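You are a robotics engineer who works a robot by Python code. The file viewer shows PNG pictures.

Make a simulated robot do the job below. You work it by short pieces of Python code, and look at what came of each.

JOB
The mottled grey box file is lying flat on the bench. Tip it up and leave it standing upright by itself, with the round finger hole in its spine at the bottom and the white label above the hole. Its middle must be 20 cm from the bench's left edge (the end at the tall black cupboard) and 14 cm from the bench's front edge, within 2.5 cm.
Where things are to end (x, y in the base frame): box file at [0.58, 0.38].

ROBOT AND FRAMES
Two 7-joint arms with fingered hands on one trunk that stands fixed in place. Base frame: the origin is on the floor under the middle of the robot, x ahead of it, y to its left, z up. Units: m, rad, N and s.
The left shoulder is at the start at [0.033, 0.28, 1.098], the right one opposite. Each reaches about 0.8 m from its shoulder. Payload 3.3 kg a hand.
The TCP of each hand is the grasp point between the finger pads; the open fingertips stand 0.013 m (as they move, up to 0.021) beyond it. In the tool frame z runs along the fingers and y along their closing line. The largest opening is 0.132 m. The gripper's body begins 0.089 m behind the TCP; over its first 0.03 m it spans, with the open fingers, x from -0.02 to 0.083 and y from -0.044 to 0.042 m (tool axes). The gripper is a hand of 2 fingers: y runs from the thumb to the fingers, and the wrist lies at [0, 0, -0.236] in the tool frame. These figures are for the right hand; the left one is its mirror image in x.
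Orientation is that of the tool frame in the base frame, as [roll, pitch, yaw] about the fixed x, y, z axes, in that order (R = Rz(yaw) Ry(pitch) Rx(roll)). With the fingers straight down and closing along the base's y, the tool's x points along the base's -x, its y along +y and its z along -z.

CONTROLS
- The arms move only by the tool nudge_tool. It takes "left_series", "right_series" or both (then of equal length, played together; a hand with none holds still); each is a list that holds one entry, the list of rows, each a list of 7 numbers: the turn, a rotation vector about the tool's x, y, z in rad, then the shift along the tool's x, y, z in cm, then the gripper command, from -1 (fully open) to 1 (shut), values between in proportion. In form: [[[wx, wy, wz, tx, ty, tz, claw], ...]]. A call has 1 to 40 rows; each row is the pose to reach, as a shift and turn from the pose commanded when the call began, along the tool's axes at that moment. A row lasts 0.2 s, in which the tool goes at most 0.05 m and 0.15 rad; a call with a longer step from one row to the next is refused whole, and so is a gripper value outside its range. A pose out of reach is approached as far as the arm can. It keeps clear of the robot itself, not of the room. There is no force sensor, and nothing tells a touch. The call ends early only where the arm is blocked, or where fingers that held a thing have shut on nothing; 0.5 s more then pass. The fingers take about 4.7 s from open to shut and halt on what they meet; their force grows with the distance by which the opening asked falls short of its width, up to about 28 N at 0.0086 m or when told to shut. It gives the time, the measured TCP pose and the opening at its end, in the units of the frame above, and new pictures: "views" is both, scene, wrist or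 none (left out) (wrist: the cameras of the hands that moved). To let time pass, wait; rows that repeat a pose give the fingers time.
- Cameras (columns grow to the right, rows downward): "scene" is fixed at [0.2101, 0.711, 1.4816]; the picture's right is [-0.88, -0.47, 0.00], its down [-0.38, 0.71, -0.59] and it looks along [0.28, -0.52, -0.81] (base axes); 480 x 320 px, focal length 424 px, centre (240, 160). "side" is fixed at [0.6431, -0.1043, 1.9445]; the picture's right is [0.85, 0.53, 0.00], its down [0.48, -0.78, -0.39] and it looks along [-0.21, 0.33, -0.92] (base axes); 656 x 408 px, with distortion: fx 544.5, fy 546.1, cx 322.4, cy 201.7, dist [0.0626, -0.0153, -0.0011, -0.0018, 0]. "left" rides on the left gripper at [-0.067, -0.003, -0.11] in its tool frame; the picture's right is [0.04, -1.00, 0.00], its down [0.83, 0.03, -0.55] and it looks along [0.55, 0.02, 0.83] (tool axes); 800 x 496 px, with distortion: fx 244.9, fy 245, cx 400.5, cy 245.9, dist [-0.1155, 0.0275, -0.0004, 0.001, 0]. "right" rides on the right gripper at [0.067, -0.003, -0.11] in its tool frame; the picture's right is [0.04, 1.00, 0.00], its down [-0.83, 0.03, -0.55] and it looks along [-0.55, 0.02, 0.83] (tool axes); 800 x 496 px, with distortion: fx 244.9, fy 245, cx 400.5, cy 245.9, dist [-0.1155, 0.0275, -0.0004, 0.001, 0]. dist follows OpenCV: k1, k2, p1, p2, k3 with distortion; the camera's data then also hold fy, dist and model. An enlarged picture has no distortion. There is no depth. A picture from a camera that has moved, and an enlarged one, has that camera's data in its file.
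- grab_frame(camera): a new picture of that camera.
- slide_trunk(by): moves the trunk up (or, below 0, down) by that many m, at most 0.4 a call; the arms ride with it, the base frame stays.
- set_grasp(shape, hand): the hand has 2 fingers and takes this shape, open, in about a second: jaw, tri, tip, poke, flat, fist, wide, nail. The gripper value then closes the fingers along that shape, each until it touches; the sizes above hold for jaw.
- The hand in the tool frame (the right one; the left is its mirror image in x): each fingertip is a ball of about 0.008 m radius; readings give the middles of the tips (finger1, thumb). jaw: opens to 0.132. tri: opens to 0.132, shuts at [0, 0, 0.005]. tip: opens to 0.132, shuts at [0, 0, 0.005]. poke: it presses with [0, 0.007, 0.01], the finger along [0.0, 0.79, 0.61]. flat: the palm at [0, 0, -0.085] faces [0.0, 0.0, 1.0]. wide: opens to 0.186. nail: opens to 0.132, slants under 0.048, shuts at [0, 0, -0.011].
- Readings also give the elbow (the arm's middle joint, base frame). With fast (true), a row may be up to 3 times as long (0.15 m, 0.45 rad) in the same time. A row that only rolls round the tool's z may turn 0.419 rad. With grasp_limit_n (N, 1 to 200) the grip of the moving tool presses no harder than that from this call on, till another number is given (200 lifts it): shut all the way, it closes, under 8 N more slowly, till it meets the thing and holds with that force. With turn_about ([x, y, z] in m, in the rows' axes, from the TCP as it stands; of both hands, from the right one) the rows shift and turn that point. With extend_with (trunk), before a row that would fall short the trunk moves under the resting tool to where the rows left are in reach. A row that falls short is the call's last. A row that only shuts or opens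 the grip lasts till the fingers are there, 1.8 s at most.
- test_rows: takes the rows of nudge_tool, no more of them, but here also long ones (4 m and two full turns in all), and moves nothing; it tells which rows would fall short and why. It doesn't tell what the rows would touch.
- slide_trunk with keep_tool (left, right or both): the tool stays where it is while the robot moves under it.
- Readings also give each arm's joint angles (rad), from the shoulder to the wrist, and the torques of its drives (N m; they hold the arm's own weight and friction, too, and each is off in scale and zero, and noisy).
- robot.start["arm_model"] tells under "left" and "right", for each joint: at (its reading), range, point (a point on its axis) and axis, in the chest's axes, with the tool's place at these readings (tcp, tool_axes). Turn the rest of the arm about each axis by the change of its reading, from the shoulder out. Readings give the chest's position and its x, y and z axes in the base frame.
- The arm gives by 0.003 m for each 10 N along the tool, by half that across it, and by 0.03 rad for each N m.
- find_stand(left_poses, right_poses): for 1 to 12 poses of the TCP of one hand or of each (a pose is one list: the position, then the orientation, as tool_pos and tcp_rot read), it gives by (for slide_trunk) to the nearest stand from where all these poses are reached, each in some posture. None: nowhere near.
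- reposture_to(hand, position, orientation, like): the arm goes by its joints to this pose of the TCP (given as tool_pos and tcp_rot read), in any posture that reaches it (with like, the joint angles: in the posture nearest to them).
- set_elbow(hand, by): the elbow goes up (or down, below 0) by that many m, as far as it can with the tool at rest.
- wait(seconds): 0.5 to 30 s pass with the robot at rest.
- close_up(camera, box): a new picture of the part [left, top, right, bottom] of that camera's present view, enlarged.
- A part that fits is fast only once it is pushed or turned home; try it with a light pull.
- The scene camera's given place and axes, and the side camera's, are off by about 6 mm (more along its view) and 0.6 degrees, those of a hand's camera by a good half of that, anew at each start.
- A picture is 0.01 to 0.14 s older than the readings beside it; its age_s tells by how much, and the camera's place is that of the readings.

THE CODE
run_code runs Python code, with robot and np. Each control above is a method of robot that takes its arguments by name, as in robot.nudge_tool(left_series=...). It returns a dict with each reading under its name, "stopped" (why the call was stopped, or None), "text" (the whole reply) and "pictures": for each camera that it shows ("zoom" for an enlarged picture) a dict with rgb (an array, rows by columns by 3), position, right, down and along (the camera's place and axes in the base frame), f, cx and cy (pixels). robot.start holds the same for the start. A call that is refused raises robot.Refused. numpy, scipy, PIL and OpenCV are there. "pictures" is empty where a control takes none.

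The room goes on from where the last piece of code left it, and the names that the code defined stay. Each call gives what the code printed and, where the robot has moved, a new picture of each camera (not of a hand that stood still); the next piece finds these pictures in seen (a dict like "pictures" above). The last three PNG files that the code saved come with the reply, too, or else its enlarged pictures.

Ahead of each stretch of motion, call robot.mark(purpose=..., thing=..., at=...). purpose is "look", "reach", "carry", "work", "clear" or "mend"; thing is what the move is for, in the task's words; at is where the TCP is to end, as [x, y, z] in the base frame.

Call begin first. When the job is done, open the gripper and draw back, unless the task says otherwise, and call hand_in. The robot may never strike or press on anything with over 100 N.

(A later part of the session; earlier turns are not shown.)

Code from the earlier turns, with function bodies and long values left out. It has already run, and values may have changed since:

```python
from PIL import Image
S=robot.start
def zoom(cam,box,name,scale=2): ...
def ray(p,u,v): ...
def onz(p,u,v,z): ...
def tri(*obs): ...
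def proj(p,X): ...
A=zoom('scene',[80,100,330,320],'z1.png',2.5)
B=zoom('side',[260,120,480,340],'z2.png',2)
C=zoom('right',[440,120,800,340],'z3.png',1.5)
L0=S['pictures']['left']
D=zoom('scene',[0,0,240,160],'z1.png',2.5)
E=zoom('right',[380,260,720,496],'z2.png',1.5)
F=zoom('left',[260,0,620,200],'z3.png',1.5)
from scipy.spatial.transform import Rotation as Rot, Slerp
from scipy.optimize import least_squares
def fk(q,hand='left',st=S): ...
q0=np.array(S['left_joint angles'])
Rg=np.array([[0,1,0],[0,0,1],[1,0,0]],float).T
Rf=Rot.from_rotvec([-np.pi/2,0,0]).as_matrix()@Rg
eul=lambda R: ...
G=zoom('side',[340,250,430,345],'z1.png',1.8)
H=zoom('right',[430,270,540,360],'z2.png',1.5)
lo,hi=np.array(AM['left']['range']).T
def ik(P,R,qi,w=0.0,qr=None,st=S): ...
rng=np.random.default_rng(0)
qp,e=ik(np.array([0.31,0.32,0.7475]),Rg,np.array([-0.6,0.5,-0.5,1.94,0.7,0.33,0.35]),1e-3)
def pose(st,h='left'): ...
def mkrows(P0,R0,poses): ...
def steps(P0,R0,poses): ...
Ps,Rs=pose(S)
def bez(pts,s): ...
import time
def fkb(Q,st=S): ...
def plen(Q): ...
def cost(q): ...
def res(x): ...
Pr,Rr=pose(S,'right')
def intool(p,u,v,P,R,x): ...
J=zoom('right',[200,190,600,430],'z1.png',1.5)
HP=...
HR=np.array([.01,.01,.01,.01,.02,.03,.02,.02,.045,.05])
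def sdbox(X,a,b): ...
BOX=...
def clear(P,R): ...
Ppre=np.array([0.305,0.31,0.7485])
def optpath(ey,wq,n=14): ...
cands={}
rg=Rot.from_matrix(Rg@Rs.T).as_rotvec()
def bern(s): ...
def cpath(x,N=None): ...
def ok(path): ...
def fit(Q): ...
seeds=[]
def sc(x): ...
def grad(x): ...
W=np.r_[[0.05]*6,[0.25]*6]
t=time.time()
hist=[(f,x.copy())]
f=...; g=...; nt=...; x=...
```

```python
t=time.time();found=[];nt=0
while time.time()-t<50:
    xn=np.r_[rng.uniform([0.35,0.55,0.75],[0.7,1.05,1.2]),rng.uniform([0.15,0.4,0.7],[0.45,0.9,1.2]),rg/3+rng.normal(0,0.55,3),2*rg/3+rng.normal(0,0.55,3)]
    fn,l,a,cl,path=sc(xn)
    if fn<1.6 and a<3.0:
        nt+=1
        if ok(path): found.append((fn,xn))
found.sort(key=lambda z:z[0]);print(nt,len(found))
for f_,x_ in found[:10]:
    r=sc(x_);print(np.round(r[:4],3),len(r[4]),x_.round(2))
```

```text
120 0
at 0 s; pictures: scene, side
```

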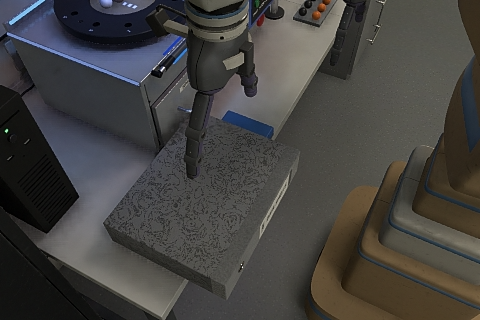

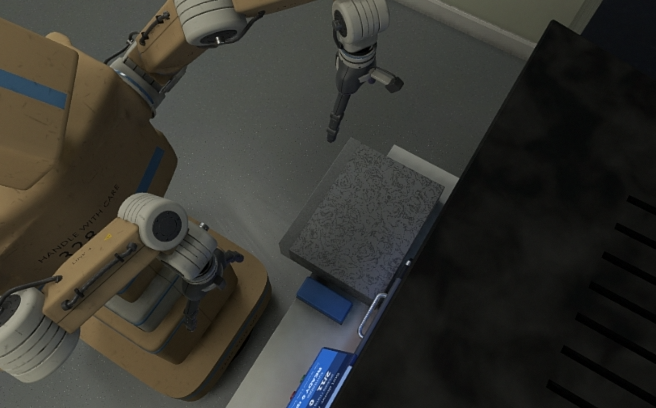

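```python
def sc(x):
    l,a,cl,path=cpath(x);return l+0.25*a+30*max(0,0.028-cl),l,a,cl,path
f=sc(x)[0];t=time.time();g=grad(x)*W;nt=0;n0=len(hist)
while time.time()-t<110:
    d=-g/np.linalg.norm(g)*rng.uniform(0.0,0.6)+rng.normal(0,0.45,12)*rng.uniform(0.2,1.2)
    xn=x+d*W;fn,l,a,cl,path=sc(xn)
    if fn<f-0.003:
        nt+=1
        if ok(path):
            x,f=xn,fn;hist.append((f,x.copy()));g=grad(x)*W
print(nt,len(hist))
for f_,x_ in hist[n0::3]+hist[-1:]:
    r=sc(x_);print(np.round(r[:4],3),len(r[4]),x_.round(2))
```

```text
77 18
[1.684 0.625 4.235 0.032] 33 [ 0.52  0.67  1.02  0.2   0.52  1.24  1.48  1.24  0.78  3.67 -0.72 -0.22]
[1.653 0.62  4.135 0.03 ] 32 [ 0.53  0.66  1.    0.21  0.52  1.24  1.47  1.17  0.68  3.58 -0.7  -0.18]
at 0 s; pictures: scene, side
```

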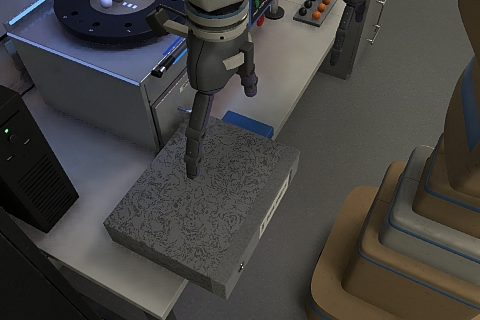

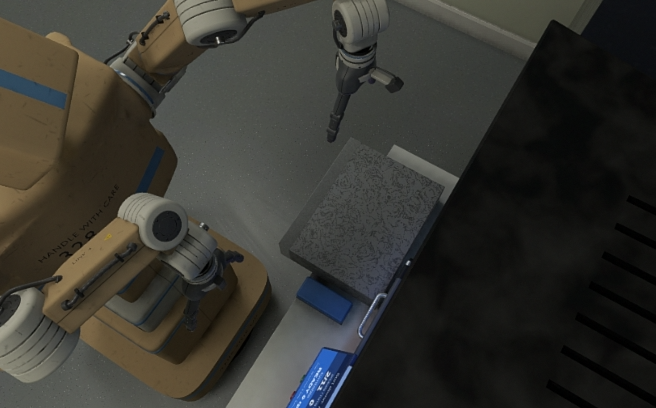

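```python
Rx=lambda th:Rot.from_rotvec([-th,0,0]).as_matrix()
tail=[(np.array([0.40,0.31,0.7485]),Rg,0),(np.array([0.38,0.31,0.755]),Rg,0),(np.array([0.38,0.33,0.845]),Rx(np.pi/6)@Rg,0),(np.array([0.38,0.355,0.90]),Rx(np.pi/3)@Rg,0),(np.array([0.40,0.38,0.91]),Rf,0),(np.array([0.50,0.38,0.90]),Rf,0),(np.array([0.38,0.38,0.90]),Rf,0)]
for idx in (8,12,14,len(hist)-1):
    xx=hist[idx][1];path=cpath(xx)[3]
    rob=sum(ok(cpath(xx+rng.normal(0,0.15,12)*W)[3]) for _ in range(6))
    print(idx,np.round(cpath(xx)[:3],3),len(path),rob,ok(cpath(xx,33)[3]+tail))
xx=hist[14][1];path=cpath(xx)[3];q=q0.copy()
for P,R,g in path:
    q,e=ik(P,R,q,2e-2);pts=fk(q)[2];print(P.round(3),R[:,2].round(2),q.round(2),round(e,3),pts[3].round(2),pts[5].round(2),clear(P[None],R[None]).min().round(3))
```

```text
8 [0.709 4.394 0.025] 35 6 True
12 [0.697 4.298 0.03 ] 34 4 True
14 [0.623 4.267 0.032] 33 6 True
17 [0.62  4.135 0.03 ] 32 2 False
[0.401 0.423 1.071] [-0.08  0.09 -0.99] [ 2.58  0.    2.26  1.2   1.39  1.21 -0.92] 0.001 [0.22 0.3  1.32] [0.42 0.4  1.31] 0.147
[0.408 0.439 1.067] [-0.15  0.19 -0.97] [ 2.53  0.02  2.34  1.11  1.29  1.35 -0.88] 0.001 [0.23 0.31 1.31] [0.44 0.39 1.3 ] 0.138
[0.413 0.455 1.064] [-0.22  0.29 -0.93] [ 2.46  0.03  2.37  1.03  1.2   1.46 -0.87] 0.0 [0.24 0.31 1.3 ] [0.47 0.39 1.28] 0.116
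[0.418 0.469 1.061] [-0.28  0.38 -0.88] [ 2.39  0.01  2.36  0.95  1.13  1.54 -0.87] 0.0 [0.26 0.3  1.28] [0.48 0.38 1.27] 0.096
[0.421 0.483 1.06 ] [-0.34  0.47 -0.81] [ 2.32 -0.01  2.32  0.89  1.08  1.58 -0.86] 0.0 [0.27 0.3  1.27] [0.5  0.37 1.25] 0.078
[0.423 0.495 1.059] [-0.38  0.56 -0.73] [ 2.24 -0.05  2.24  0.85  1.07  1.6  -0.84] 0.0 [0.28 0.29 1.25] [0.51 0.36 1.23] 0.063
[0.423 0.507 1.058] [-0.42  0.65 -0.64] [ 2.16 -0.09  2.14  0.82  1.09  1.6  -0.81] 0.0 [0.29 0.28 1.23] [0.52 0.35 1.21] 0.051
[0.422 0.517 1.059] [-0.44  0.72 -0.54] [ 2.07 -0.13  2.    0.8   1.14  1.56 -0.75] 0.0 [0.3  0.27 1.21] [0.53 0.35 1.19] 0.043
[0.42  0.525 1.06 ] [-0.45  0.79 -0.43] [ 1.97 -0.19  1.82  0.81  1.22  1.49 -0.67] 0.001 [0.31 0.25 1.19] [0.53 0.34 1.16] 0.039
[0.417 0.532 1.061] [-0.44  0.84 -0.31] [ 1.85 -0.24  1.57  0.82  1.34  1.35 -0.58] 0.001 [0.32 0.24 1.16] [0.52 0.33 1.13] 0.041
[0.412 0.538 1.063] [-0.42  0.89 -0.19] [ 1.66 -0.32  1.22  0.94  1.37  1.14 -0.61] 0.002 [0.32 0.21 1.11] [0.51 0.33 1.11] 0.047
[0.406 0.542 1.065] [-0.39  0.92 -0.07] [ 1.44 -0.37  0.93  1.12  1.3   0.98 -0.72] 0.001 [0.31 0.19 1.06] [0.5  0.32 1.08] 0.058
[0.399 0.544 1.067] [-0.35  0.94  0.06] [ 1.24 -0.4   0.73  1.29  1.21  0.88 -0.8 ] 0.001 [0.3  0.18 1.01] [0.48 0.32 1.05] 0.074
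[0.39  0.544 1.069] [-0.29  0.94  0.17] [ 1.05 -0.4   0.58  1.45  1.12  0.8  -0.86] 0.001 [0.28 0.18 0.97] [0.46 0.32 1.03] 0.094
[0.381 0.543 1.07 ] [-0.23  0.93  0.29] [ 0.87 -0.38  0.47  1.59  1.02  0.74 -0.89] 0.0 [0.25 0.18 0.93] [0.44 0.32 1.  ] 0.118
[0.37  0.54  1.071] [-0.16  0.91  0.39] [ 0.7  -0.36  0.38  1.72  0.93  0.69 -0.9 ] 0.0 [0.22 0.19 0.89] [0.41 0.33 0.98] 0.143
[0.359 0.534 1.07 ] [-0.08  0.87  0.48] [ 0.54 -0.32  0.32  1.84  0.84  0.64 -0.88] 0.0 [0.18 0.2  0.86] [0.38 0.33 0.96] 0.119
[0.348 0.526 1.067] [0.01 0.82 0.57] [ 0.37 -0.29  0.28  1.94  0.76  0.61 -0.83] 0.0 [0.15 0.2  0.84] [0.35 0.33 0.93] 0.098
[0.335 0.516 1.062] [0.1  0.77 0.63] [ 0.21 -0.25  0.25  2.04  0.68  0.59 -0.77] 0.0 [0.1  0.21 0.82] [0.31 0.33 0.91] 0.084
[0.323 0.503 1.054] [0.19 0.71 0.68] [ 0.05 -0.22  0.23  2.11  0.62  0.58 -0.69] 0.0 [0.06 0.22 0.81] [0.28 0.34 0.89] 0.082
[0.311 0.488 1.042] [0.29 0.64 0.71] [-0.11 -0.2   0.21  2.17  0.56  0.59 -0.6 ] 0.0 [0.01 0.23 0.81] [0.24 0.34 0.88] 0.093
[0.301 0.471 1.026] [0.39 0.58 0.71] [-0.26 -0.18  0.2   2.21  0.51  0.62 -0.51] 0.0 [-0.03  0.23  0.82] [0.21 0.33 0.86] 0.112
[0.293 0.453 1.006] [0.49 0.53 0.69] [-0.4  -0.17  0.17  2.23  0.46  0.65 -0.43] 0.0 [-0.07  0.24  0.83] [0.18 0.33 0.84] 0.118
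[0.287 0.435 0.984] [0.58 0.48 0.66] [-0.52 -0.16  0.15  2.23  0.42  0.68 -0.36] 0.0 [-0.1   0.24  0.84] [0.15 0.32 0.83] 0.108
[0.284 0.417 0.96 ] [0.66 0.44 0.61] [-0.62 -0.15  0.12  2.22  0.38  0.7  -0.31] 0.0 [-0.13  0.24  0.86] [0.13 0.31 0.82] 0.104
[0.282 0.401 0.934] [0.74 0.4  0.55] [-0.69 -0.14  0.1   2.21  0.35  0.71 -0.26] 0.0 [-0.14  0.24  0.87] [0.11 0.31 0.8 ] 0.084
[0.282 0.386 0.908] [0.8  0.36 0.48] [-0.75 -0.12  0.07  2.18  0.31  0.7  -0.21] 0.0 [-0.16  0.25  0.88] [0.09 0.3  0.8 ] 0.059
[0.284 0.371 0.882] [0.86 0.31 0.4 ] [-0.79 -0.09  0.06  2.16  0.27  0.68 -0.17] 0.0 [-0.17  0.25  0.88] [0.08 0.3  0.79] 0.039
[0.287 0.357 0.855] [0.91 0.26 0.32] [-0.81 -0.07  0.04  2.13  0.23  0.64 -0.13] 0.0 [-0.17  0.26  0.89] [0.07 0.3  0.78] 0.032
[0.29  0.345 0.829] [0.95 0.2  0.24] [-0.83 -0.03  0.03  2.1   0.2   0.59 -0.08] 0.0 [-0.17  0.27  0.89] [0.07 0.3  0.77] 0.033
[0.294 0.332 0.802] [0.98 0.14 0.16] [-0.82  0.    0.03  2.07  0.15  0.54 -0.02] 0.0 [-0.17  0.28  0.89] [0.06 0.3  0.76] 0.033
[0.299 0.321 0.775] [0.99 0.07 0.08] [-0.81  0.05  0.02  2.03  0.11  0.48  0.04] 0.0 [-0.17  0.29  0.89] [0.06 0.3  0.76] 0.036
[0.305 0.31  0.748] [ 1. -0.  0.] [-0.79  0.09  0.02  1.99  0.06  0.42  0.1 ] 0.0 [-0.16  0.31  0.88] [0.07 0.31 0.75] 0.052
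at 0 s; pictures: scene, side
```

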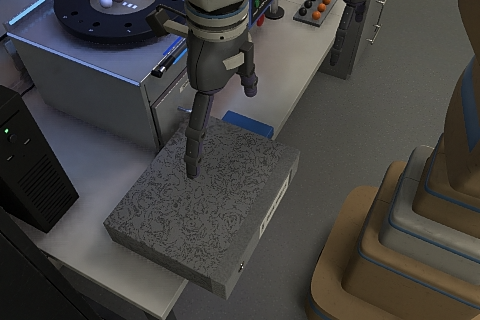

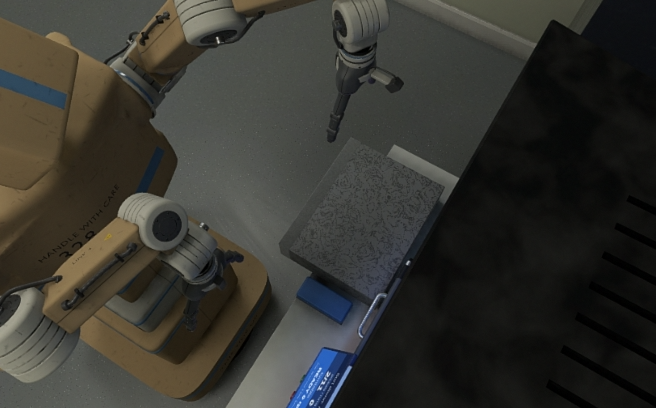

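```python
path=cpath(xx,34)[3]
gopen=-0.58
path=[(P,R,-1+(gopen+1)*np.clip((i-18)/10,0,1)) for i,(P,R,g) in enumerate(path)]
print(steps(Ps,Rs,path),ok(path))
assert ok(path)
robot.mark(purpose='reach',thing='box file',at=[float(v) for v in Ppre])
r=robot.nudge_tool(left_series=[mkrows(Ps,Rs,path)])
print(r['text'])
```

```text
(np.float64(0.029363853502549886), 0.12994896761870878) True
time_s: 7.4
left_tool_pos: [0.3013, 0.3114, 0.7466]
left_tcp_rot: [1.569, 0.002, 1.573]
left_finger_gap: 0.1009
left_shape: jaw
left_fingertips: [[0.0003, 0.0597, 0.0051], [-0.0004, -0.0603, 0.0061]]
left_joint angles: [-0.768, 0.321, -0.253, 1.986, 0.447, 0.414, 0.213]
left_joint torques: [-2.76, 2.3, 0.9, 3.64, 0.31, 0.96, -0.04]
left_elbow: [-0.1528, 0.3655, 0.8899]
right_tool_pos: [0.3468, 0.0027, 0.9546]
right_tcp_rot: [-3.139, -0.002, -3.141]
right_finger_gap: 0.1318
right_shape: jaw
right_fingertips: [[0.0005, 0.0734, 0.0055], [-0.0003, -0.0744, 0.0047]]
right_joint angles: [2.227, -0.204, -1.689, 1.358, -1.463, 0.621, 1.56]
right_joint torques: [7.41, 4.74, 2.98, -2.74, -0.03, 0.18, -0.05]
right_elbow: [0.2666, -0.1963, 1.2502]
left joints allow a turn about the tool's z of: [3.316, -2.967]
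trunk travel left (down, up): [-0.38, 0.381]
chest position: [0.0155, 0.0008, 1.098]
chest axes: [[0.998, -0.0001, -0.0631], [0.0, 1.0, -0.0013], [0.0631, 0.0013, 0.998]]
at 7 s; pictures: scene, left, side
```

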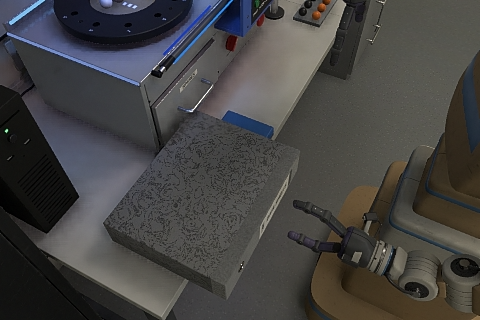

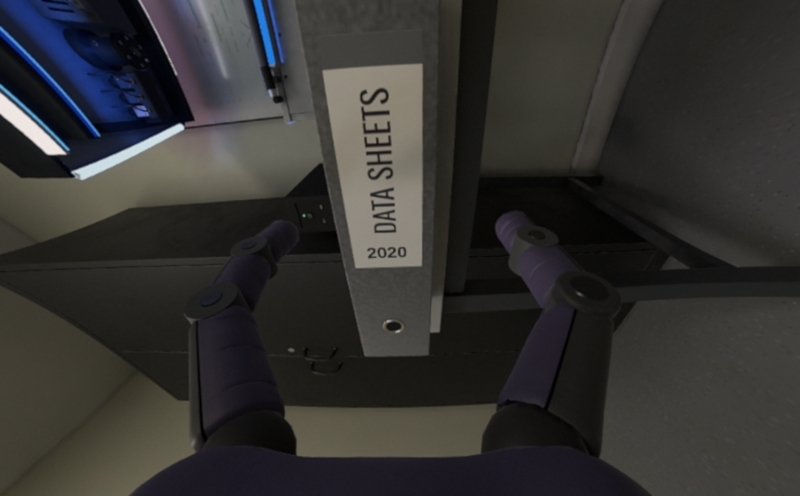

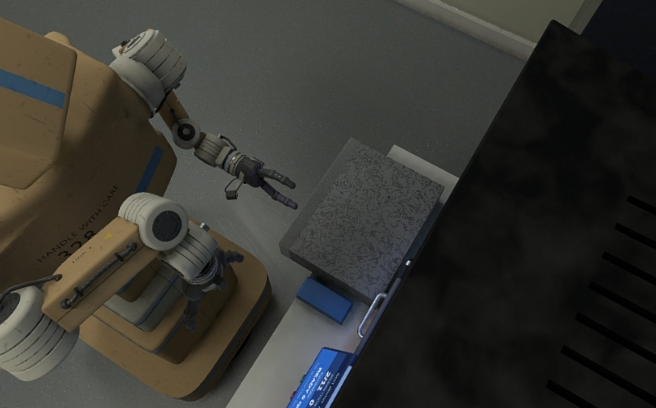

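```python
r1=r;L1=seen['left'];P1,R1=pose(r1)
def onx(p,u,v,x):
    o,d=ray(p,u,v);return o+d*(x-o[0])/d[0]
for uv in ((296,2),(318,130),(343,260),(364,356),(440,2),(437,130),(433,260),(429,355)):
    print(uv,onx(L1,*uv,0.354))
print('bench corner',onx(L1,431,333,0.44),onx(L1,440,332,0.44))
print(tri((A,673,672),(B,585,65),(C,1157,246),(L0,343,166),(L1,364,356)),tri((A,677,727),(C,942,192),(L1,429,355)))
for uv in ((211,298),(250,245),(586,288),(537,235)):print('hub',intool(L1,*uv,P1,R1,-0.011))
for uv in ((298,232),(277,268),(254,310),(496,226),(511,262),(543,305)):print('inner',intool(L1,*uv,P1,R1,0))
M=zoom('scene',[270,185,400,285],'z1.png',2.2)
N_=zoom('side',[215,140,315,220],'z2.png',1.6)
O=zoom('scene',[150,60,270,140],'z3.png',2.2)
for t_ in r1['left_fingertips']:
    X=P1+R1@t_;print(X,proj(M,X),proj(N_,X),proj(L1,X))
```

```text
(296, 2) [0.354  0.1973 0.798 ]
(318, 130) [0.354  0.2611 0.7983]
(343, 260) [0.354  0.3629 0.7989]
(364, 356) [0.354  0.5063 0.7999]
(440, 2) [0.354  0.2013 0.7238]
(437, 130) [0.354  0.2649 0.7238]
(433, 260) [0.354  0.3658 0.7234]
(429, 355) [0.354  0.5066 0.7227]
bench corner [0.44   0.5813 0.7096] [0.44   0.5794 0.6949]
(array([0.3536, 0.4987, 0.7912]), [np.float64(0.0048), np.float64(0.0038), np.float64(0.0067), np.float64(0.0041), np.float64(0.0082)]) (array([0.3527, 0.5009, 0.7188]), [np.float64(0.0042), np.float64(0.0066), np.float64(0.0046)])
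hub [-0.011   0.0702 -0.0525]
hub [-0.011   0.0733 -0.0173]
hub [-0.011  -0.0628 -0.053 ]
hub [-0.011  -0.0614 -0.0176]
inner [0.     0.0629 0.0128]
inner [ 0.      0.0612 -0.0215]
inner [ 0.      0.0597 -0.0482]
inner [ 0.     -0.0534  0.0112]
inner [ 0.     -0.0494 -0.0227]
inner [ 0.     -0.052  -0.0497]
[0.3063 0.3118 0.8063] [251.3223 129.7499] [755.3873 358.8618] [298.7427 239.03  ]
[0.3075 0.3109 0.6863] [205.5769 333.7718] [776.63   530.4594] [511.0264 229.3781]
at 7 s; pictures: z1.png, z2.png, z3.png
```

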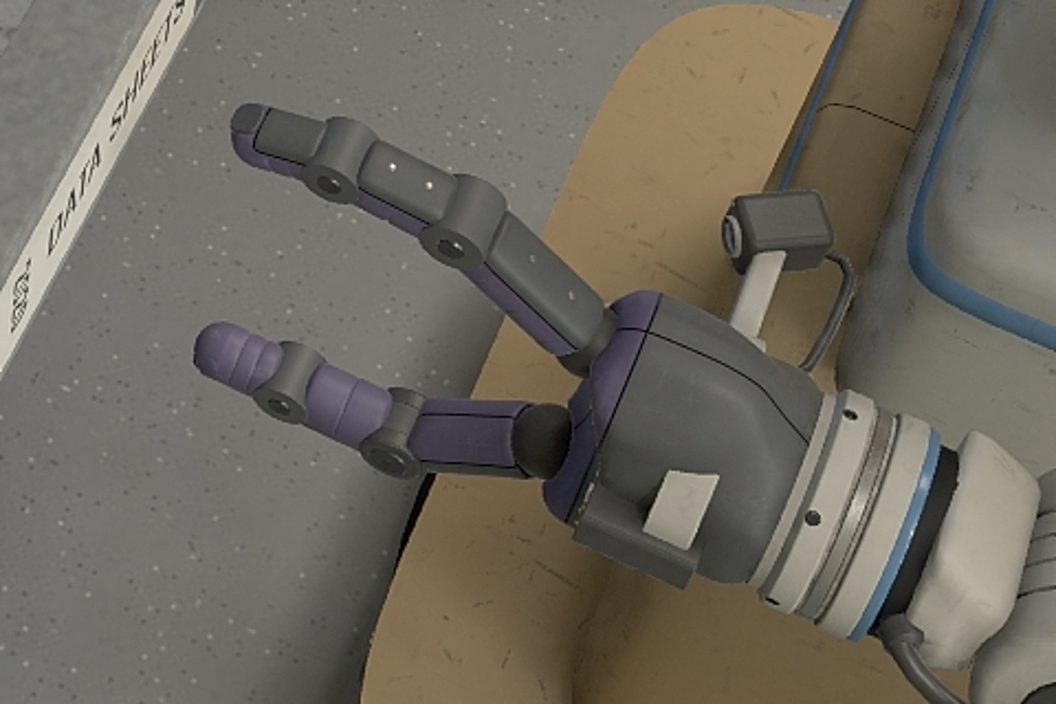

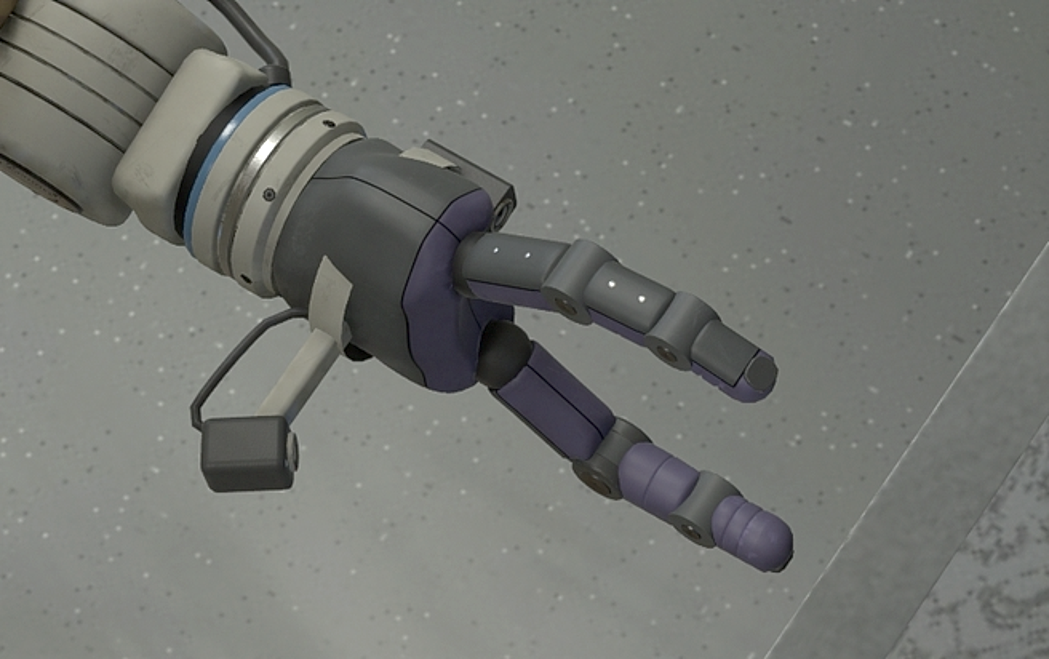

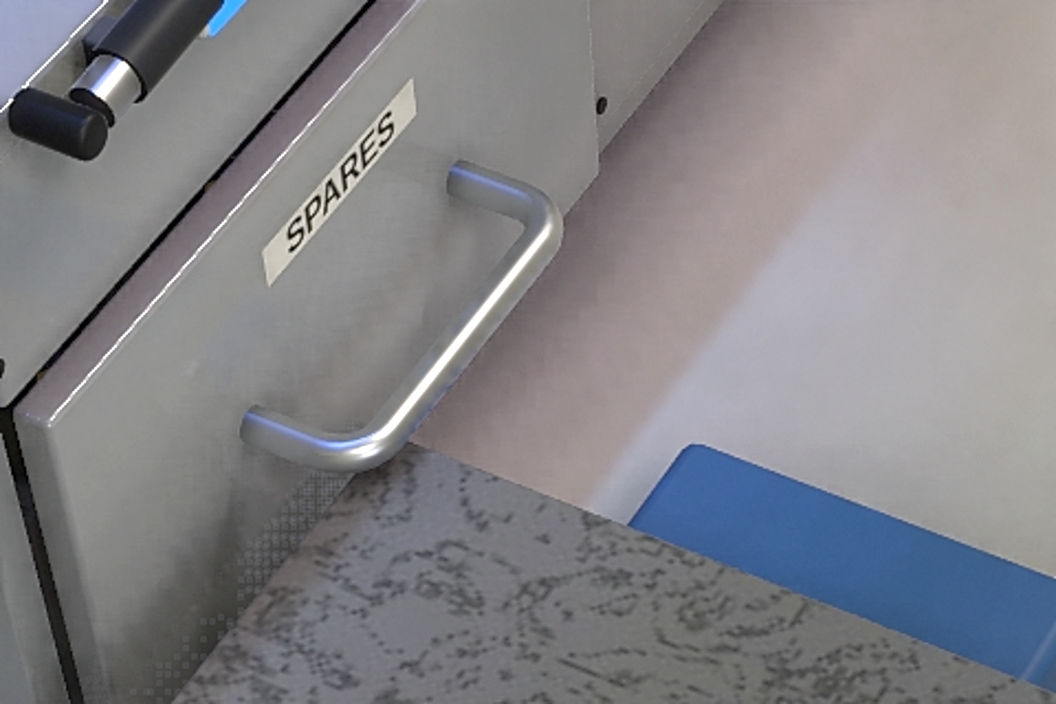

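```python
LZ=zoom('left',[230,170,570,370],'z1.png',1.5)
LZ2=zoom('left',[340,290,460,370],'z2.png',1.2)
SZ=zoom('side',[165,225,265,340],'z3.png',1.6)
```

```text
at 7 s; pictures: z1.png, z2.png, z3.png
```

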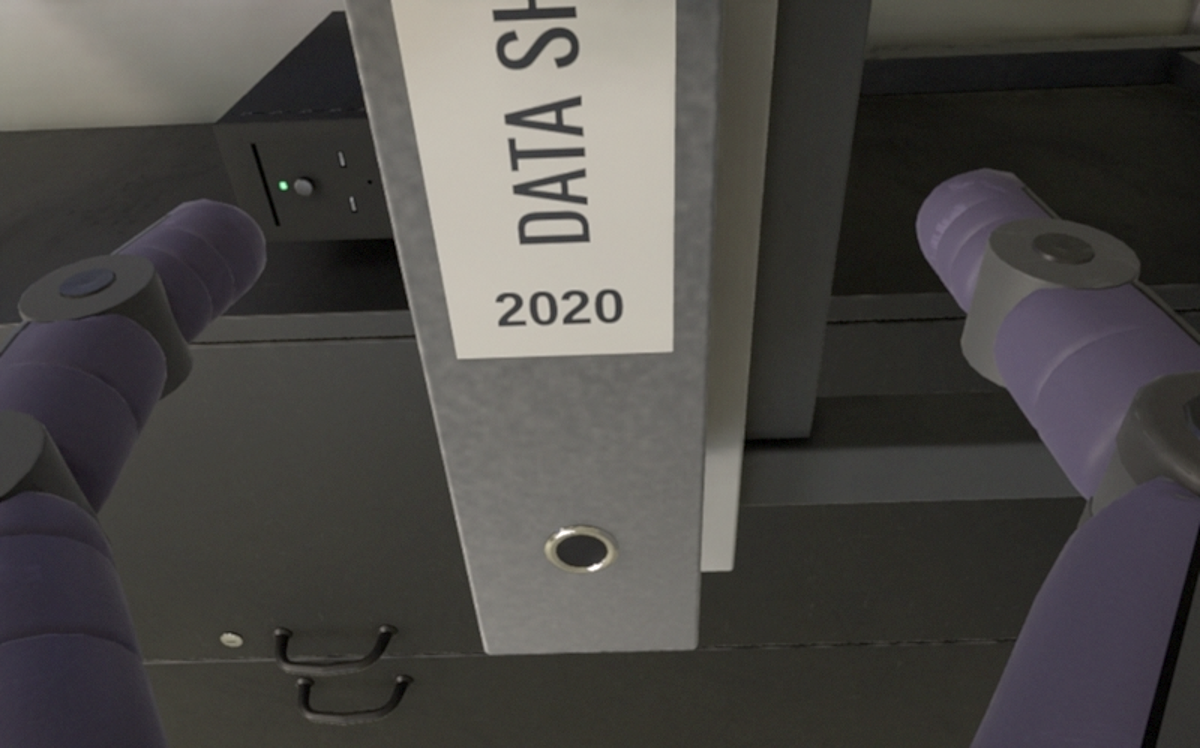

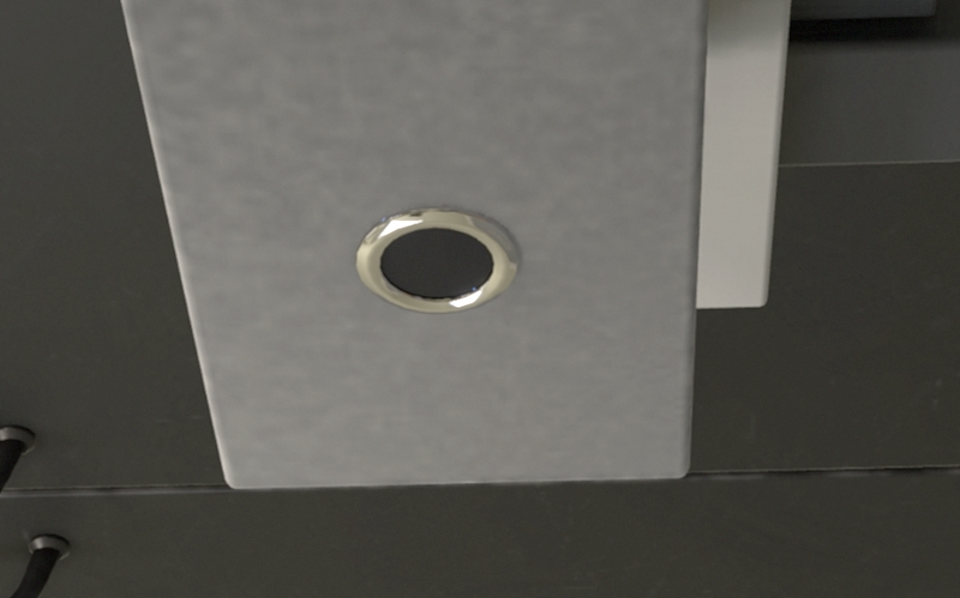

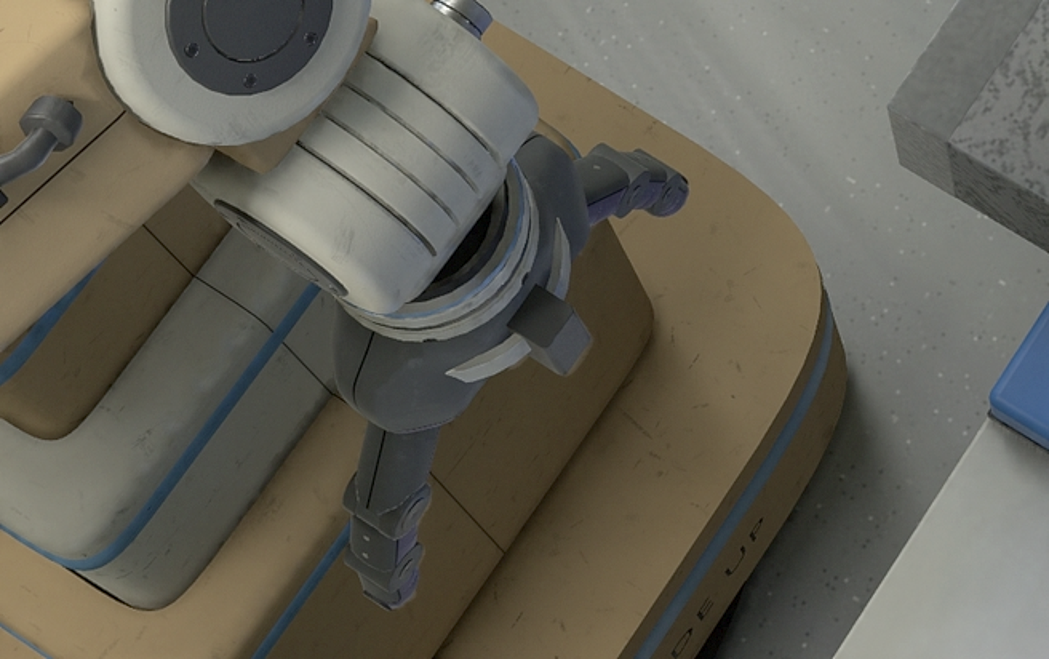

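```python
CI={'scene':0,'side':1,'left':2,'right':3}
def corr(p,c):
    Bm=np.array([p['right'],p['down'],p['along']]).T
    B2=Bm@Rot.from_rotvec(c[3:]).as_matrix()
    q=dict(p);q['position']=np.array(p['position'])+Bm@c[:3];q['right'],q['down'],q['along']=B2.T
    return q
def fpt(b,i,j,k):
    x0,y0,z0,yaw,d,h,t=b[:7]
    return np.array([x0,y0,z0])+Rot.from_rotvec([0,0,yaw]).apply([i*d,-j*h,k*t])
tipsL1=[P1+R1@t_ for t_ in r1['left_fingertips']];tipsL0=[Ps+Rs@t_ for t_ in S['left_fingertips']];tipsR=[Pr+Rr@t_ for t_ in S['right_fingertips']]
obs=[('scene',A,673,672,(0,0,1)),('side',B,585,65,(0,0,1)),('right',C,1157,246,(0,0,1)),('left',F,294,615,(0,0,1)),('left',LZ2,226,490,(0,0,1)),
('scene',A,945,186,(0,1,1)),('side',B,314,464,(0,1,1)),('right',C,349,206,(0,1,1)),('left',F,904,590,(0,1,1)),
('scene',A,231,447,(1,0,1)),('side',B,937,251,(1,0,1)),('right',C,718,671,(1,0,1)),
('scene',A,677,727,(0,0,0)),('right',C,942,192,(0,0,0)),('left',LZ2,689,478,(0,0,0)),
('scene',A,935,256,(0,1,0)),('side',B,322,501,(0,1,0)),('right',C,268,159,(0,1,0)),('right',H,566,163,(1,1,0)),
('scene',A,442,789,'bc'),('side',B,748,92,'bc'),('left',F,152,425,'bc'),
('scene',M,257,136,tipsL1[0]),('scene',M,222,350,tipsL1[1]),('side',N_,750,376,tipsL1[0]),('side',N_,765,542,tipsL1[1]),
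('left',LZ,212,248,tipsL1[0]),('left',LZ,975,222,tipsL1[1]),('scene',A,557,264,tipsL0[0]),('side',B,512,67,tipsL0[0]),
('side',SZ,665,194,tipsR[0]),('side',SZ,390,584,tipsR[1]),('right',J,944,152,tipsR[0]),('right',J,246,124,tipsR[1])]
def resid(v,show=False):
    cs=v[:24].reshape(4,6);b=v[24:];out=[]
    for cam,p,u,w,X in obs:
        if isinstance(X,str):X=np.array([b[7],b[8],b[2]])
        elif isinstance(X,tuple):X=fpt(b,*X)
        o,d=ray(corr(p,cs[CI[cam]]),u,w);e=np.cross(X-o,d);out+=list(e/0.0012)
        if show:print(cam,u,w,round(np.linalg.norm(e)*1000,1),end=' | ')
    for i,c in enumerate(cs):
        k=1 if i<2 else 0.55
        out+=list(c[:3]/(np.array([0.005,0.005,0.008])*k))+list(c[3:]/(0.009*k))
    out+=[(b[7]-0.44)/0.004,(b[8]-0.58)/0.004]
    return np.array(out)
s=least_squares(resid,np.r_[np.zeros(24),0.354,0.5,0.715,0,0.255,0.32,0.075,0.44,0.58]);resid(s.x,True)
CS=s.x[:24].reshape(4,6);bx=s.x[24:];print();print(CS);print(bx);print(np.sqrt(np.diag(np.linalg.inv(s.jac.T@s.jac)))[24:])
cc=lambda cam,p:corr(p,CS[CI[cam]])
print('handle',tri((cc('side',G),555,352),(cc('right',H),740,410),(cc('scene',O),355,452)),tri((cc('side',G),392,640),(cc('right',H),315,400),(cc('scene',O),543,212)))
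print('peg',tri((cc('scene',D),800,375),(cc('side',B),808,523),(cc('right',E),637,452)))
print('deck',tri((cc('scene',D),703,420),(cc('right',E),697,475)))
print('PC',onz(cc('scene',A),142,352,bx[2]),onz(cc('right',E),668,212,bx[2]))
```

```text
scene 673 672 5.3 | side 585 65 9.1 | right 1157 246 4.2 | left 294 615 8.2 | left 226 490 1.9 | scene 945 186 1.7 | side 314 464 3.2 | right 349 206 4.2 | left 904 590 4.0 | scene 231 447 3.9 | side 937 251 14.7 | right 718 671 1.8 | scene 677 727 2.7 | right 942 192 3.7 | left 689 478 2.4 | scene 935 256 3.2 | side 322 501 5.2 | right 268 159 1.2 | right 566 163 5.0 | scene 442 789 1.6 | side 748 92 5.4 | left 152 425 4.1 | scene 257 136 2.9 | scene 222 350 7.6 | side 750 376 21.7 | side 765 542 7.2 | left 212 248 10.8 | left 975 222 2.6 | scene 557 264 6.8 | side 512 67 75.0 | side 665 194 19.8 | side 390 584 6.9 | right 944 152 5.1 | right 246 124 3.4 | 
[[ 0.0209 -0.001  -0.0476  0.0071 -0.0364  0.0128]
 [ 0.1151 -0.1256 -0.127  -0.0758 -0.0694  0.0005]
 [ 0.0045  0.0039 -0.0047  0.0044 -0.0266 -0.0188]
 [-0.0032  0.0006 -0.0112 -0.0212  0.019   0.0059]]
[0.356  0.5203 0.7232 0.0088 0.2694 0.3336 0.0771 0.4469 0.6001]
[0.0008 0.0008 0.001  0.0026 0.001  0.0009 0.0009 0.0011 0.0012]
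handle (array([0.6297, 0.2084, 0.8039]), [np.float64(0.0109), np.float64(0.0068), np.float64(0.01)]) (array([0.6321, 0.1094, 0.8028]), [np.float64(0.0116), np.float64(0.0081), np.float64(0.0114)])
peg (array([0.6496, 0.2705, 0.9523]), [np.float64(0.0197), np.float64(0.0235), np.float64(0.0109)])
deck (array([0.658 , 0.2928, 0.953 ]), [np.float64(0.0041), np.float64(0.0041)])
PC [0.7628 0.4715 0.7232] [0.7652 0.4923 0.7232]
at 7 s; pictures: none, as the robot has not moved
```

```python
obs=[o if not(o[0]=='side' and o[2]==512) else ('side',B,512,67,tipsL0[1]) for o in obs]
s=least_squares(resid,np.r_[np.zeros(24),0.354,0.5,0.715,0,0.255,0.32,0.075,0.44,0.58],loss='soft_l1');resid(s.x,True)
CS=s.x[:24].reshape(4,6);bx=s.x[24:];print();print(CS);print(bx);print(np.sqrt(np.diag(np.linalg.inv(s.jac.T@s.jac)))[24:])
print('handle',tri((cc('side',G),555,352),(cc('right',H),740,410),(cc('scene',O),355,452)),tri((cc('side',G),392,640),(cc('right',H),315,400),(cc('scene',O),543,212)))
print('peg',tri((cc('scene',D),800,375),(cc('side',B),808,523),(cc('right',E),637,452)))
print('deck',tri((cc('scene',D),703,420),(cc('right',E),697,475)))
print('PC',onz(cc('scene',A),142,352,bx[2]),onz(cc('right',E),668,212,bx[2]))
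for uv in ((296,2),(318,130),(343,260),(440,2),(437,130),(433,260)):
    print(uv,onx(cc('left',L1),*uv,bx[0]))
for uv in ((211,298),(250,245),(586,288),(537,235)):print('hub',intool(cc('left',L1),*uv,P1,R1,-0.011))
for uv in ((298,232),(277,268),(254,310),(265,355),(280,400),(496,226),(511,262),(543,305),(520,355),(502,392)):print('inner',intool(cc('left',L1),*uv,P1,R1,0))
```

```text
scene 673 672 1.2 | side 585 65 0.2 | right 1157 246 0.5 | left 294 615 0.6 | left 226 490 0.5 | scene 945 186 1.6 | side 314 464 0.5 | right 349 206 0.6 | left 904 590 0.9 | scene 231 447 0.2 | side 937 251 0.5 | right 718 671 0.5 | scene 677 727 0.6 | right 942 192 0.6 | left 689 478 0.5 | scene 935 256 0.7 | side 322 501 0.4 | right 268 159 0.2 | right 566 163 0.3 | scene 442 789 0.5 | side 748 92 1.0 | left 152 425 0.4 | scene 257 136 2.1 | scene 222 350 1.3 | side 750 376 0.9 | side 765 542 2.1 | left 212 248 1.6 | left 975 222 0.3 | scene 557 264 0.7 | side 512 67 0.7 | side 665 194 1.5 | side 390 584 0.8 | right 944 152 0.7 | right 246 124 0.7 | 
[[ 0.0043 -0.0009  0.005   0.0043 -0.0062  0.0112]
 [-0.0017  0.0027  0.0005  0.0052  0.0024  0.0026]
 [ 0.004   0.0017  0.0092  0.0075 -0.0021 -0.0028]
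 [-0.0003  0.0006 -0.0045 -0.0012  0.0052 -0.0027]]
[ 0.3539  0.4988  0.7207 -0.0006  0.2529  0.3183  0.0711  0.4404  0.5773]
[0.001  0.001  0.0011 0.0031 0.0011 0.001  0.001  0.0013 0.0014]
handle (array([0.6047, 0.1961, 0.7997]), [np.float64(0.0015), np.float64(0.0011), np.float64(0.0021)]) (array([0.6049, 0.1038, 0.8015]), [np.float64(0.0023), np.float64(0.0025), np.float64(0.002)])
peg (array([0.624 , 0.2481, 0.9373]), [np.float64(0.0017), np.float64(0.0019), np.float64(0.0021)])
deck (array([0.643 , 0.2835, 0.9376]), [np.float64(0.0007), np.float64(0.0007)])
PC [0.7333 0.4521 0.7207] [0.7346 0.4612 0.7207]
(296, 2) [0.3539 0.2046 0.7927]
(318, 130) [0.3539 0.2659 0.7928]
(343, 260) [0.3539 0.3629 0.793 ]
(440, 2) [0.3539 0.2085 0.7215]
(437, 130) [0.3539 0.2694 0.7215]
(433, 260) [0.3539 0.3654 0.7211]
hub [-0.011   0.0588 -0.052 ]
hub [-0.011   0.0619 -0.0203]
hub [-0.011  -0.0598 -0.0519]
hub [-0.011  -0.0588 -0.0199]
inner [0.     0.0539 0.0093]
inner [ 0.      0.0521 -0.0224]
inner [ 0.      0.0505 -0.0469]
inner [ 0.      0.0379 -0.0647]
inner [ 0.      0.0282 -0.0774]
inner [ 0.     -0.0525  0.0083]
inner [ 0.     -0.0488 -0.0231]
inner [ 0.     -0.051  -0.0478]
inner [ 0.     -0.0359 -0.0659]
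inner [ 0.     -0.0276 -0.0758]
at 7 s; pictures: none, as the robot has not moved
```

```python
Pg=np.array([0.415,0.310,0.7567])
path=[]
for s_ in (0.1,0.28,0.5,0.72,0.88,0.97,1.0):
    P=P1+(Pg-P1)*s_;P[2]=P1[2]+(Pg[2]-P1[2])*min(1,s_/0.28)
    path.append((P,Rg,gopen))
path.append((Pg,Rg,1))
robot.mark(purpose='reach',thing='box file',at=[float(v) for v in Pg])
r2=robot.nudge_tool(left_series=[mkrows(P1,R1,path)])
print(r2['text'])
```

```text
time_s: 11.4
left_tool_pos: [0.4188, 0.3088, 0.7576]
left_tcp_rot: [1.562, 0.002, 1.568]
left_finger_gap: 0.0705
left_shape: jaw
left_fingertips: [[-0.0002, 0.0392, 0.0047], [-0.0003, -0.0481, 0.0038]]
left_joint angles: [-0.408, 0.307, -0.241, 1.899, 0.358, 0.148, 0.216]
left_joint torques: [2.5, 2.37, 1.53, 4.02, 0.43, 0.69, -0.02]
left_elbow: [-0.0696, 0.3627, 0.8382]
right_tool_pos: [0.3468, 0.0029, 0.9546]
right_tcp_rot: [-3.139, -0.002, -3.141]
right_finger_gap: 0.1318
right_shape: jaw
right_fingertips: [[0.0005, 0.0734, 0.0055], [-0.0003, -0.0744, 0.0047]]
right_joint angles: [2.229, -0.204, -1.689, 1.36, -1.463, 0.621, 1.562]
right_joint torques: [7.23, 4.48, 3.08, -2.7, -0.01, 0.17, -0.04]
right_elbow: [0.2666, -0.1963, 1.2502]
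left joints allow a turn about the tool's z of: [3.491, -2.967]
trunk travel left (down, up): [-0.38, 0.381]
chest position: [0.0159, 0.0009, 1.098]
chest axes: [[0.998, -0.0001, -0.0635], [0.0, 1.0, -0.0014], [0.0635, 0.0014, 0.998]]
at 11 s; pictures: scene, left, side
```

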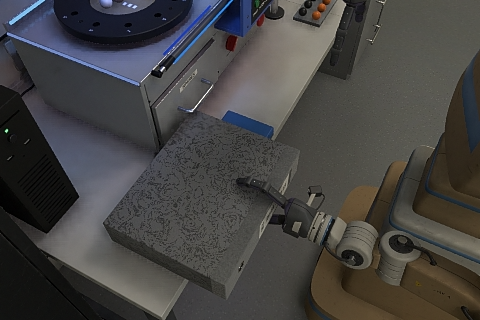

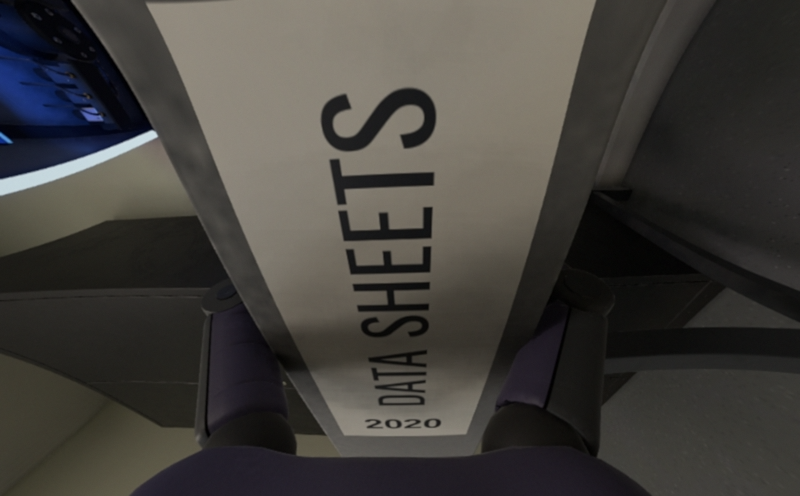

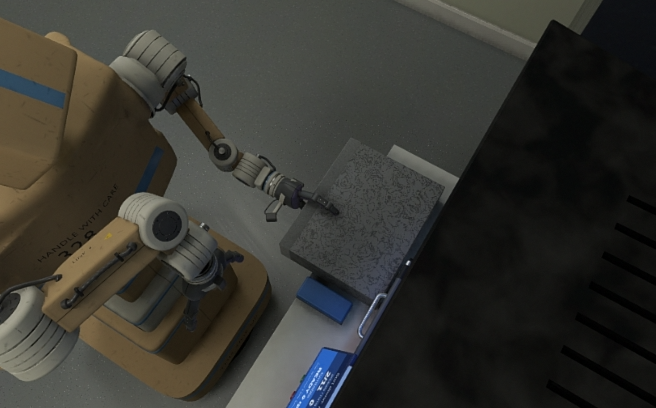

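```python
from PIL import ImageDraw
def overlay(p,cam,corners,name):
    im=Image.fromarray(p['rgb']);d=ImageDraw.Draw(im)
    for X in corners:
        u,v=proj(cc(cam,p),X);d.ellipse([u-4,v-4,u+4,v+4],outline=(255,0,0))
    im.save(name)
C0=np.array([fpt(bx,i,j,k) for i in(0,1) for j in(0,1) for k in(0,1)])
A2=zoom('scene',[80,100,330,320],'z1.png',2.5);overlay(A2,'scene',C0,'z1.png')
B2=zoom('side',[260,120,480,340],'z2.png',2);overlay(B2,'side',C0,'z2.png')
C2=zoom('right',[500,100,800,280],'z3.png',1.5);overlay(C2,'right',C0,'z3.png')
```

```text
at 11 s; pictures: z1.png, z2.png, z3.png
```

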